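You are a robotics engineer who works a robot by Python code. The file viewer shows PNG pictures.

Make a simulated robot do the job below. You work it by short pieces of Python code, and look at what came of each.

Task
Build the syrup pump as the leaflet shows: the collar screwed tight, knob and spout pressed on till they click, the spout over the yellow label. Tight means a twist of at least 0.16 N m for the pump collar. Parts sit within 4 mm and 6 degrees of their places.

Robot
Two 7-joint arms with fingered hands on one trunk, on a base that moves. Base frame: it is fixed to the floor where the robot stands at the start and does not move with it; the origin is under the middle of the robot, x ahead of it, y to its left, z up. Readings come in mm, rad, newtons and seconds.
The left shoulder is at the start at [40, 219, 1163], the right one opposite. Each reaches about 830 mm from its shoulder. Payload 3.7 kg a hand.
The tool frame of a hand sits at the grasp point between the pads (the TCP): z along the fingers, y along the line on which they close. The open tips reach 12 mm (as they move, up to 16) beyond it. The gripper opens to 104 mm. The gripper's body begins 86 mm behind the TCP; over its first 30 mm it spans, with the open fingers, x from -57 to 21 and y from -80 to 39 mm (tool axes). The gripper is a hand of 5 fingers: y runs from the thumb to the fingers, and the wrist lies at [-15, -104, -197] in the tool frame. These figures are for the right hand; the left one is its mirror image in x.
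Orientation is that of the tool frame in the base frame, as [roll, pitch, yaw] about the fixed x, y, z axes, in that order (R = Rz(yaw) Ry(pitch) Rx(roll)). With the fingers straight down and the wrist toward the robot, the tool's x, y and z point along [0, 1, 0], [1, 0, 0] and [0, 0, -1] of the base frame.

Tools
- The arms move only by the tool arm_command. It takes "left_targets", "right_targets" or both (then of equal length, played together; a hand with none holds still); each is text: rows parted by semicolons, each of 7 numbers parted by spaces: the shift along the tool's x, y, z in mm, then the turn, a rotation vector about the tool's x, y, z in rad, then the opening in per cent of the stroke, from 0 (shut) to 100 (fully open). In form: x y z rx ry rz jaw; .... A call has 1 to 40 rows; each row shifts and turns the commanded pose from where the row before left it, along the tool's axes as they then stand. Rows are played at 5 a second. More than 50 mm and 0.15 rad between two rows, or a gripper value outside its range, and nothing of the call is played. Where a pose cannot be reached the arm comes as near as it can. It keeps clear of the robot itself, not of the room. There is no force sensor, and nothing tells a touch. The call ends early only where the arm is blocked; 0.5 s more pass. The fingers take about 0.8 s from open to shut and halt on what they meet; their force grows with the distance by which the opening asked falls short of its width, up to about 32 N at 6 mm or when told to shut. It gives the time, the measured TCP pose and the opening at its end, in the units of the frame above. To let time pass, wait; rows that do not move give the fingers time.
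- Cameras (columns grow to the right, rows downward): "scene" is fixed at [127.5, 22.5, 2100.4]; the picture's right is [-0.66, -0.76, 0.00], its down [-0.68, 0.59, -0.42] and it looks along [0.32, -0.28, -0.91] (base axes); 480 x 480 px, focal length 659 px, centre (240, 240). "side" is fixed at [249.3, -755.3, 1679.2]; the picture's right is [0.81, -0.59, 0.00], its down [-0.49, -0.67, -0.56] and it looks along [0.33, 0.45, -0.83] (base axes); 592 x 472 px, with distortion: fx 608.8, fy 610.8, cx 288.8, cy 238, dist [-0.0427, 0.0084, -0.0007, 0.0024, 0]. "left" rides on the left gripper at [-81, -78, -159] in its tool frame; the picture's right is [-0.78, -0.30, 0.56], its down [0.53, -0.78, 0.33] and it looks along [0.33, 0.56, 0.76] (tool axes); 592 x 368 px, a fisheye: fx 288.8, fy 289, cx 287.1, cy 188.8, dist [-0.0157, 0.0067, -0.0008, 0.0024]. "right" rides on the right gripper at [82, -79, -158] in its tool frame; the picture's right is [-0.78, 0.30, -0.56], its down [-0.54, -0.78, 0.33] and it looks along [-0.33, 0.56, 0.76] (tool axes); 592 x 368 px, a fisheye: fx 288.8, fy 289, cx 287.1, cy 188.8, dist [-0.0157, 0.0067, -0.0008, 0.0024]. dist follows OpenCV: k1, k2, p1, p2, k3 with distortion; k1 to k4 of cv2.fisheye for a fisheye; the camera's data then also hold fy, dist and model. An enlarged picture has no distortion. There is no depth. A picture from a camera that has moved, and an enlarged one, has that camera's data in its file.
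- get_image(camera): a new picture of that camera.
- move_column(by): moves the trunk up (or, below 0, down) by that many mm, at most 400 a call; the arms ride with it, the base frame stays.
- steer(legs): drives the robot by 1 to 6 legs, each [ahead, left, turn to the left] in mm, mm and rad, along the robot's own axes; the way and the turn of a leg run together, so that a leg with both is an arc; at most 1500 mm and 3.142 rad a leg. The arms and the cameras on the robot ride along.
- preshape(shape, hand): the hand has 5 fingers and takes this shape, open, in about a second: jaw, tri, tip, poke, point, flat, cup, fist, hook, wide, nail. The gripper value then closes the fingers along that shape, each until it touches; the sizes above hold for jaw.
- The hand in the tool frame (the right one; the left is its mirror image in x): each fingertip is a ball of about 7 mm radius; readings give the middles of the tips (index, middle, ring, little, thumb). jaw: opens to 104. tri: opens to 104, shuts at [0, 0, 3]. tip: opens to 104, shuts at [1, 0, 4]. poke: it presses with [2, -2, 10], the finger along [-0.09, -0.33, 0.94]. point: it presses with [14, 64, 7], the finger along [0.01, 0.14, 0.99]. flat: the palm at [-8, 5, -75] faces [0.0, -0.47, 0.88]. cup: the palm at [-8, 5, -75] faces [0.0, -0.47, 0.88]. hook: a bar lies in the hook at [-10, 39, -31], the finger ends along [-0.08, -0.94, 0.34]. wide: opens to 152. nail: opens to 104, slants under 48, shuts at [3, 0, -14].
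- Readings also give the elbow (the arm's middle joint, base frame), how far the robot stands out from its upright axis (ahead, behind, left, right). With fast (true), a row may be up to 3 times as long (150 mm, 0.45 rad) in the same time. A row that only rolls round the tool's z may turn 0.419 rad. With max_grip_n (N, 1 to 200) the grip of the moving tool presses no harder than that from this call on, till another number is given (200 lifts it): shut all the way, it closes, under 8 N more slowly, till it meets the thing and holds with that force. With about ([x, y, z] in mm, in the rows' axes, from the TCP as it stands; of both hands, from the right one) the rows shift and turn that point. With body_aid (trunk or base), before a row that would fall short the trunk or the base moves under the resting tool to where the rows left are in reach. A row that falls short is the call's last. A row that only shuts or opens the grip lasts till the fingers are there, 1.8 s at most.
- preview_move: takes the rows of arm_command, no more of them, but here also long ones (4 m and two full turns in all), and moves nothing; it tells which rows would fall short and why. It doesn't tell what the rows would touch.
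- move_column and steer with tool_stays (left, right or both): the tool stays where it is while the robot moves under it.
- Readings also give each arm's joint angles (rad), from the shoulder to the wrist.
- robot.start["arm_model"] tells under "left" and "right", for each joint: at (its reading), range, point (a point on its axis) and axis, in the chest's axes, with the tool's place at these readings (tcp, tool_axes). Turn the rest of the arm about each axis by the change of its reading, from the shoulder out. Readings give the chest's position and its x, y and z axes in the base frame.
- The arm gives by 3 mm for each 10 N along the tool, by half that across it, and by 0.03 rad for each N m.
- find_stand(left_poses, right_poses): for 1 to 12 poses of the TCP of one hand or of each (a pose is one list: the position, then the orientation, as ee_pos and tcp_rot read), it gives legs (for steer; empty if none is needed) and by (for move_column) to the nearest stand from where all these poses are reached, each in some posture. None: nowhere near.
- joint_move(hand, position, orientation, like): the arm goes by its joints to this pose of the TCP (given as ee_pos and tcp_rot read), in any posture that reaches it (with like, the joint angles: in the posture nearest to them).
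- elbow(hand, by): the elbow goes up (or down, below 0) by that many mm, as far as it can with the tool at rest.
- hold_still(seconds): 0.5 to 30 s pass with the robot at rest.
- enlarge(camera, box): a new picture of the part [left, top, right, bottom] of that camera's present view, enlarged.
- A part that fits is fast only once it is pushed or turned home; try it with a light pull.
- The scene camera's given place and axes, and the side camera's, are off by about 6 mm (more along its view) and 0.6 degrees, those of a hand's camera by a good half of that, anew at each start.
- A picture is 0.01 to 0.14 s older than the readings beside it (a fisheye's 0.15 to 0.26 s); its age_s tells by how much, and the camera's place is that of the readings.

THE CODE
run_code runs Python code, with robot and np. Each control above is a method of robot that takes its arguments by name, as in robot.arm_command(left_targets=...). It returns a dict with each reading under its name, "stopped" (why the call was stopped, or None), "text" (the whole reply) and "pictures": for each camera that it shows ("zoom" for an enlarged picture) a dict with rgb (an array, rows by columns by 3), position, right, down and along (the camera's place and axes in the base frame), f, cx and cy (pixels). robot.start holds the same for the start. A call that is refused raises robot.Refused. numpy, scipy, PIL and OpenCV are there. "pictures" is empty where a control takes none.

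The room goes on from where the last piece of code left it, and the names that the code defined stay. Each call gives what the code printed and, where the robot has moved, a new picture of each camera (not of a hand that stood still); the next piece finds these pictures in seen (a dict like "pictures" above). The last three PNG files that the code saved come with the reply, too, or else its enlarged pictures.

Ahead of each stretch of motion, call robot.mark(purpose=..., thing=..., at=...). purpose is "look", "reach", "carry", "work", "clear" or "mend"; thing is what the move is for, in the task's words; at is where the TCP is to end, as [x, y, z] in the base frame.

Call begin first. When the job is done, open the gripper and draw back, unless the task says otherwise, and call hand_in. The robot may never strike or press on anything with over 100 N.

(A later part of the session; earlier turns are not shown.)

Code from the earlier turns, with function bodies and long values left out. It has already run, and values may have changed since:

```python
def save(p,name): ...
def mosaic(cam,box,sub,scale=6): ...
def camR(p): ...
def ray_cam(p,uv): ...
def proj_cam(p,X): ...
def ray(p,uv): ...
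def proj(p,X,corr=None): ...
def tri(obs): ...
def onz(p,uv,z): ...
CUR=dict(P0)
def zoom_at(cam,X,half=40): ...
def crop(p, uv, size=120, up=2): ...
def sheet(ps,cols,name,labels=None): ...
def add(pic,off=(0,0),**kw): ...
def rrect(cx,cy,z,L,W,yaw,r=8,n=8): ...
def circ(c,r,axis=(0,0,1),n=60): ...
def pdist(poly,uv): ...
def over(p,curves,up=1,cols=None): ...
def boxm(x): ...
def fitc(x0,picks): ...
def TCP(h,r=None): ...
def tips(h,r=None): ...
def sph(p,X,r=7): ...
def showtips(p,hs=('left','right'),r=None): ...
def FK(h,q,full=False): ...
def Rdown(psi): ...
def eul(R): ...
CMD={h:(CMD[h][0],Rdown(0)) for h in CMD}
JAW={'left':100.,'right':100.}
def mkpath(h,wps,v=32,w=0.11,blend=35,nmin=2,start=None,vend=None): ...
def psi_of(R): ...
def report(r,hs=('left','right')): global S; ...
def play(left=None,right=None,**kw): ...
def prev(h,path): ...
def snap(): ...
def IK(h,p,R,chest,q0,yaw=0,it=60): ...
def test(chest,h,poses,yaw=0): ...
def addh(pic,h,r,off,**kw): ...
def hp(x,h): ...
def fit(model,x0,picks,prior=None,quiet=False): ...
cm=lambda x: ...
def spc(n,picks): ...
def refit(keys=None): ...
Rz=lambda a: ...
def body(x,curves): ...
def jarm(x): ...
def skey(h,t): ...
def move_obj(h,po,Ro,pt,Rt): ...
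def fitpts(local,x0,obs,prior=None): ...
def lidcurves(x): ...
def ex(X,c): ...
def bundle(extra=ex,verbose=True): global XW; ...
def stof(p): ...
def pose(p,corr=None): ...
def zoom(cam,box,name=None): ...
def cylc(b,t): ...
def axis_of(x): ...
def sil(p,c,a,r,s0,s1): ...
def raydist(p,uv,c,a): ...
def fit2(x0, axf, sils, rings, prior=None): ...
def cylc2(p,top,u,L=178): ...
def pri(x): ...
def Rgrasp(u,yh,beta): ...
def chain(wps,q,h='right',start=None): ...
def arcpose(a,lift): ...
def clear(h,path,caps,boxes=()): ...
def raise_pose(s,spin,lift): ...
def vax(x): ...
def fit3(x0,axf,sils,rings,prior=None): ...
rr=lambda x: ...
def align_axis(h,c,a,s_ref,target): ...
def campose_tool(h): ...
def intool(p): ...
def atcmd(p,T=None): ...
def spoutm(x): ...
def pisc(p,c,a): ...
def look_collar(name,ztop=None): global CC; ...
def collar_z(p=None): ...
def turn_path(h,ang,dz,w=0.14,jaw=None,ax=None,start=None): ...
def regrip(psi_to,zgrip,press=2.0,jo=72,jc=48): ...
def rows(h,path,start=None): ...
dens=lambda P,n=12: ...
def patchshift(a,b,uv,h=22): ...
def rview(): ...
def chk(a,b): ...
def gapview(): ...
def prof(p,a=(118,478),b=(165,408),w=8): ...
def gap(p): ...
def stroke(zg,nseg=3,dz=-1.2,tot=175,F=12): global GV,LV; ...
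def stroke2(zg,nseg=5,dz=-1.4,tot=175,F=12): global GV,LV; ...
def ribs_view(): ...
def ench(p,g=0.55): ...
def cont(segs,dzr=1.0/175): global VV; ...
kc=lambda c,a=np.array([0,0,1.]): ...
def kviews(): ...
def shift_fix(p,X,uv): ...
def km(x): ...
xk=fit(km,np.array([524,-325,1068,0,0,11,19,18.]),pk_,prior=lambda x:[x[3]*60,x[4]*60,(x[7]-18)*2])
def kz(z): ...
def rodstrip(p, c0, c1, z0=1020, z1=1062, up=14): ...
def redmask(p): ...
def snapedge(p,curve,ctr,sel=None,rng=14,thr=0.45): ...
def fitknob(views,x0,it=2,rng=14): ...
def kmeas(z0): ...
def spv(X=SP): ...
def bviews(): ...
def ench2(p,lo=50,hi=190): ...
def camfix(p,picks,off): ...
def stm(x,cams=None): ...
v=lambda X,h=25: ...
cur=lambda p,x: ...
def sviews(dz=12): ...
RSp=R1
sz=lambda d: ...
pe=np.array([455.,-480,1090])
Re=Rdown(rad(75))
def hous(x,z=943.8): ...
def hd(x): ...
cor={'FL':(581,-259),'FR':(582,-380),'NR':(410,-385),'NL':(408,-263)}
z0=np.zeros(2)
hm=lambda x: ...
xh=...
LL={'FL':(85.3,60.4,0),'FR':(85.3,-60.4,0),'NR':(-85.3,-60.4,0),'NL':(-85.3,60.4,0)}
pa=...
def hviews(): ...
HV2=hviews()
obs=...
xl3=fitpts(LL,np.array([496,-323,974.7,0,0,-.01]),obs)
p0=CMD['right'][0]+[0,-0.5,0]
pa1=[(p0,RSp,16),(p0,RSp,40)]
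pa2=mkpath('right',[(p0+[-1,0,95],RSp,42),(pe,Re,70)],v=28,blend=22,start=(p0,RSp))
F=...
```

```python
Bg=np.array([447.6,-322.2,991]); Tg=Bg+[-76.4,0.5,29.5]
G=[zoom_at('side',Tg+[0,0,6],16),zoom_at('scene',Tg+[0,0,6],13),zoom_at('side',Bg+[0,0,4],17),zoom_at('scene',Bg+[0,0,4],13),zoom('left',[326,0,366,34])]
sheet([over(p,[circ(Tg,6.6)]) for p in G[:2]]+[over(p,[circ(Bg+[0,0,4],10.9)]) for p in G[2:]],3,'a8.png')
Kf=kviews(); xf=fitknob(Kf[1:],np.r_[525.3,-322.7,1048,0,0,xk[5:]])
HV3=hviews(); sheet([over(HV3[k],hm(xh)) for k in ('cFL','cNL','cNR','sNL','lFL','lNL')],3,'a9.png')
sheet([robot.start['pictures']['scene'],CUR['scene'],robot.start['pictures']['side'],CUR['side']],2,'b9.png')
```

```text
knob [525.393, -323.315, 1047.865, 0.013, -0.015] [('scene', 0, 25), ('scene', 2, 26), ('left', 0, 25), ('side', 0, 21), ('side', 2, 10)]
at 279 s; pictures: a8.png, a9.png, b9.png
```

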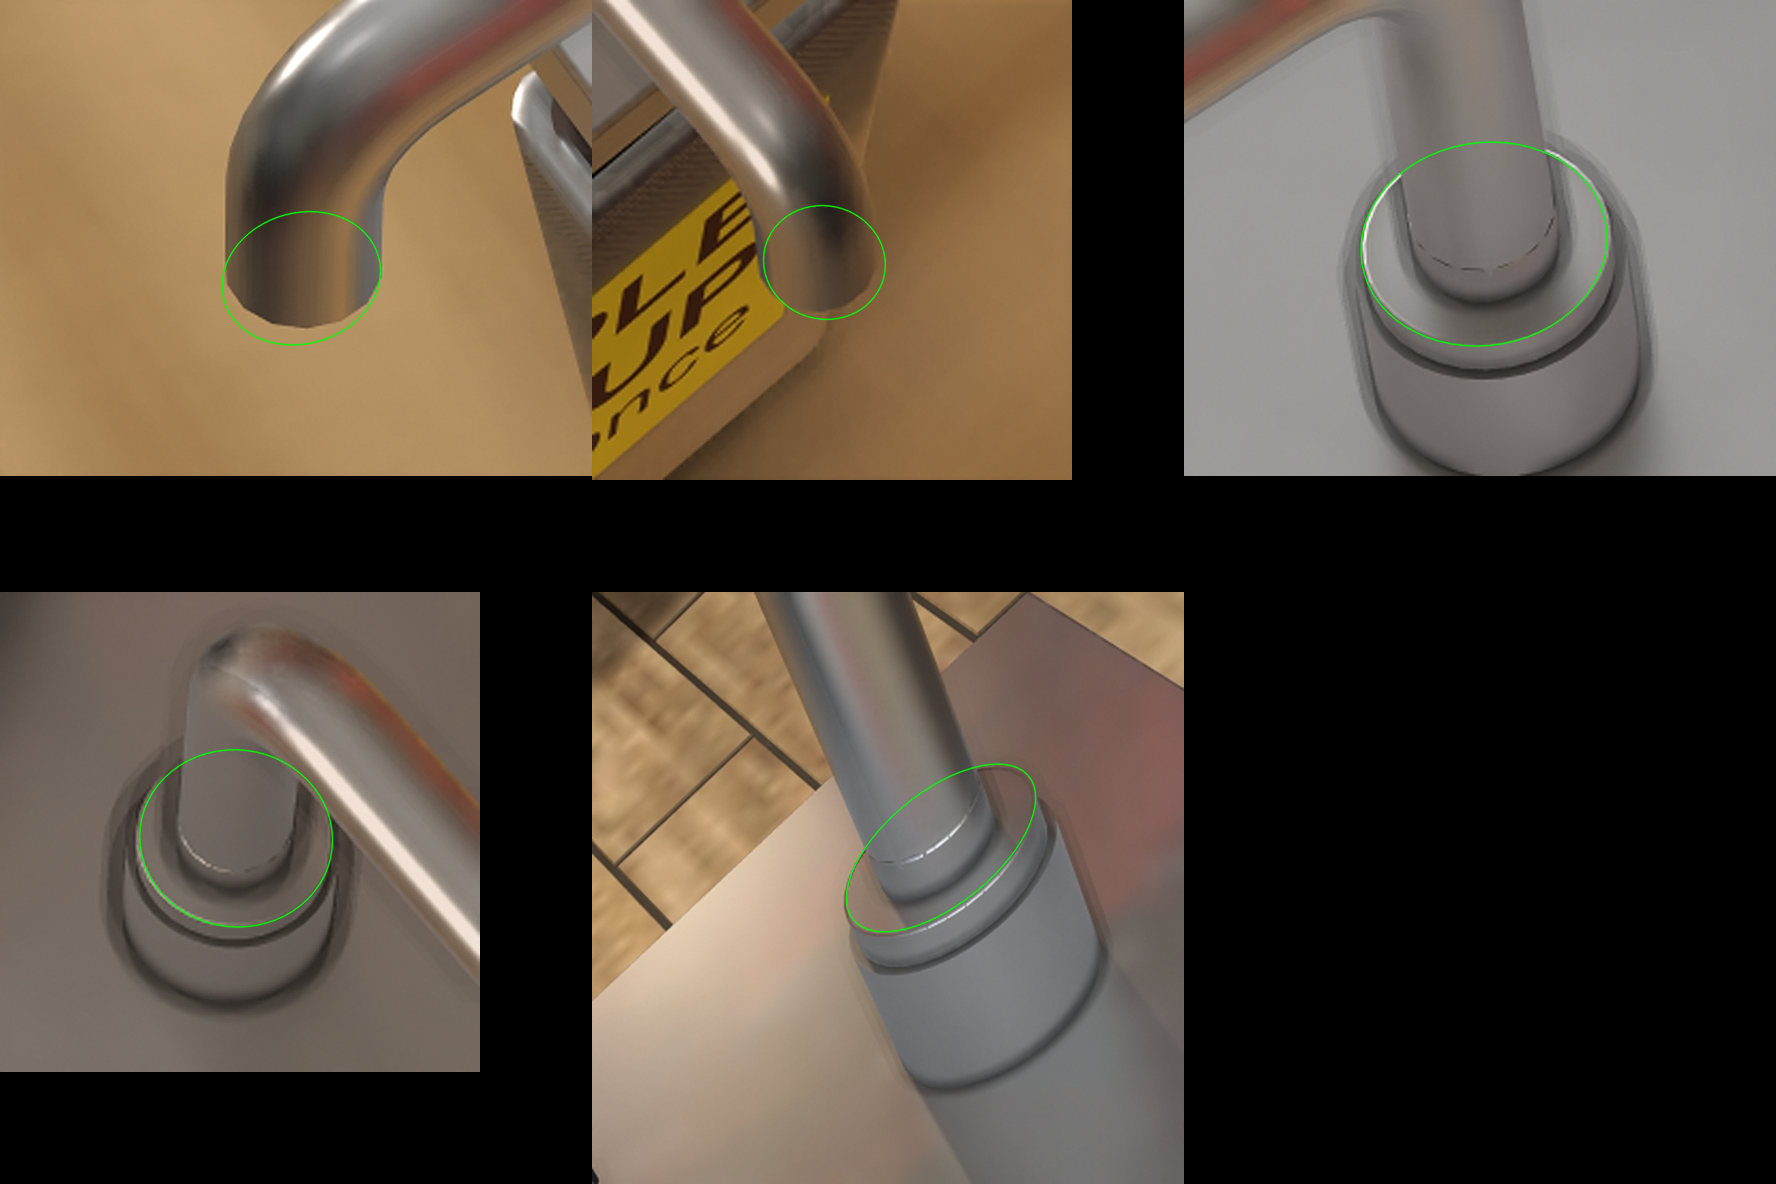

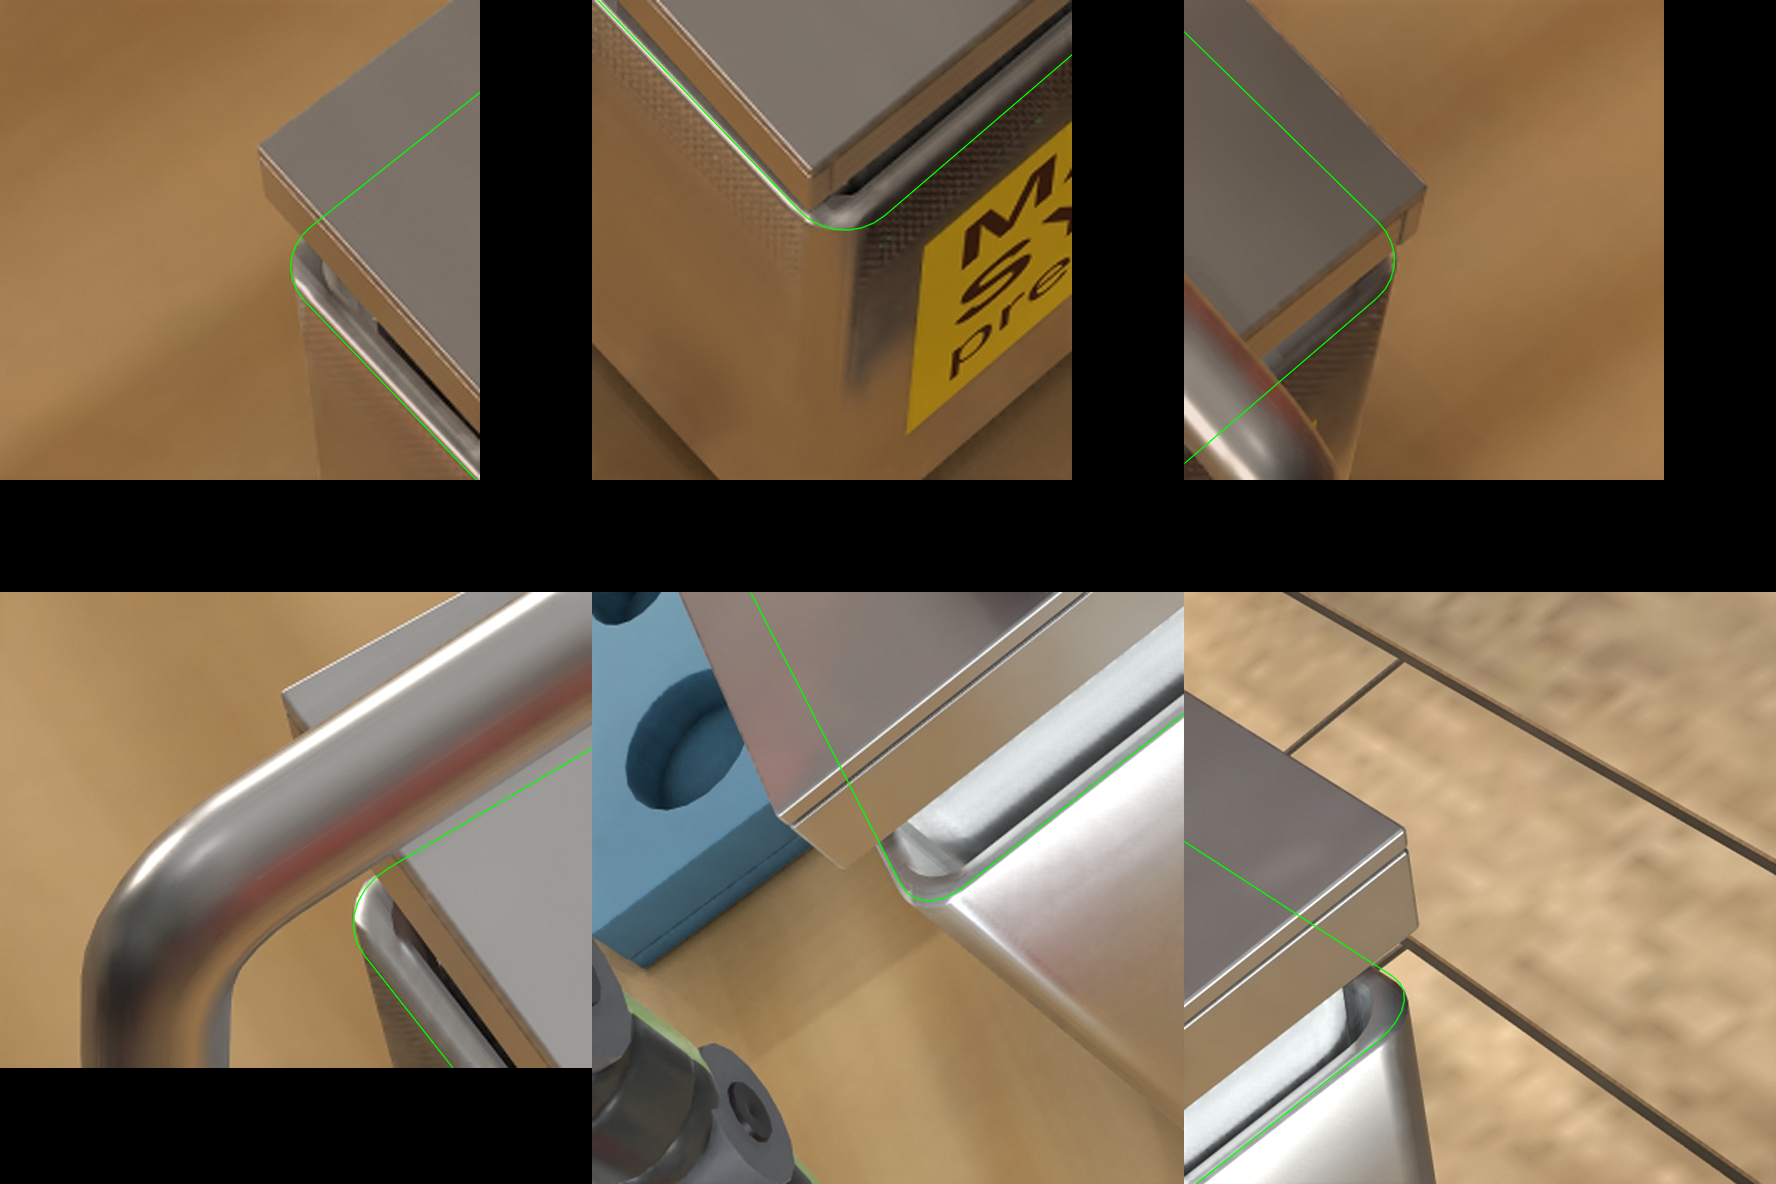

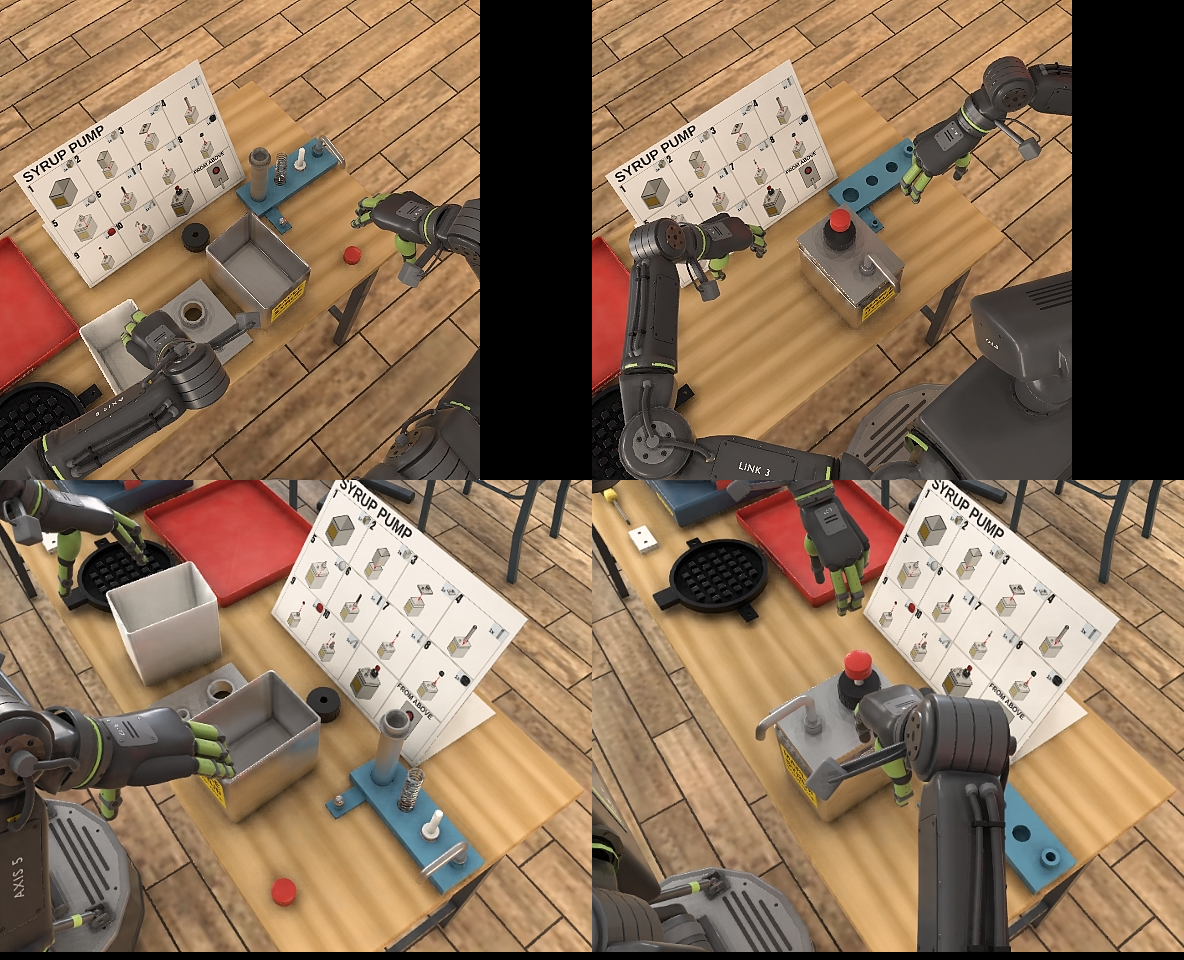

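Request:
hand_in()

```text
Handed in.
```

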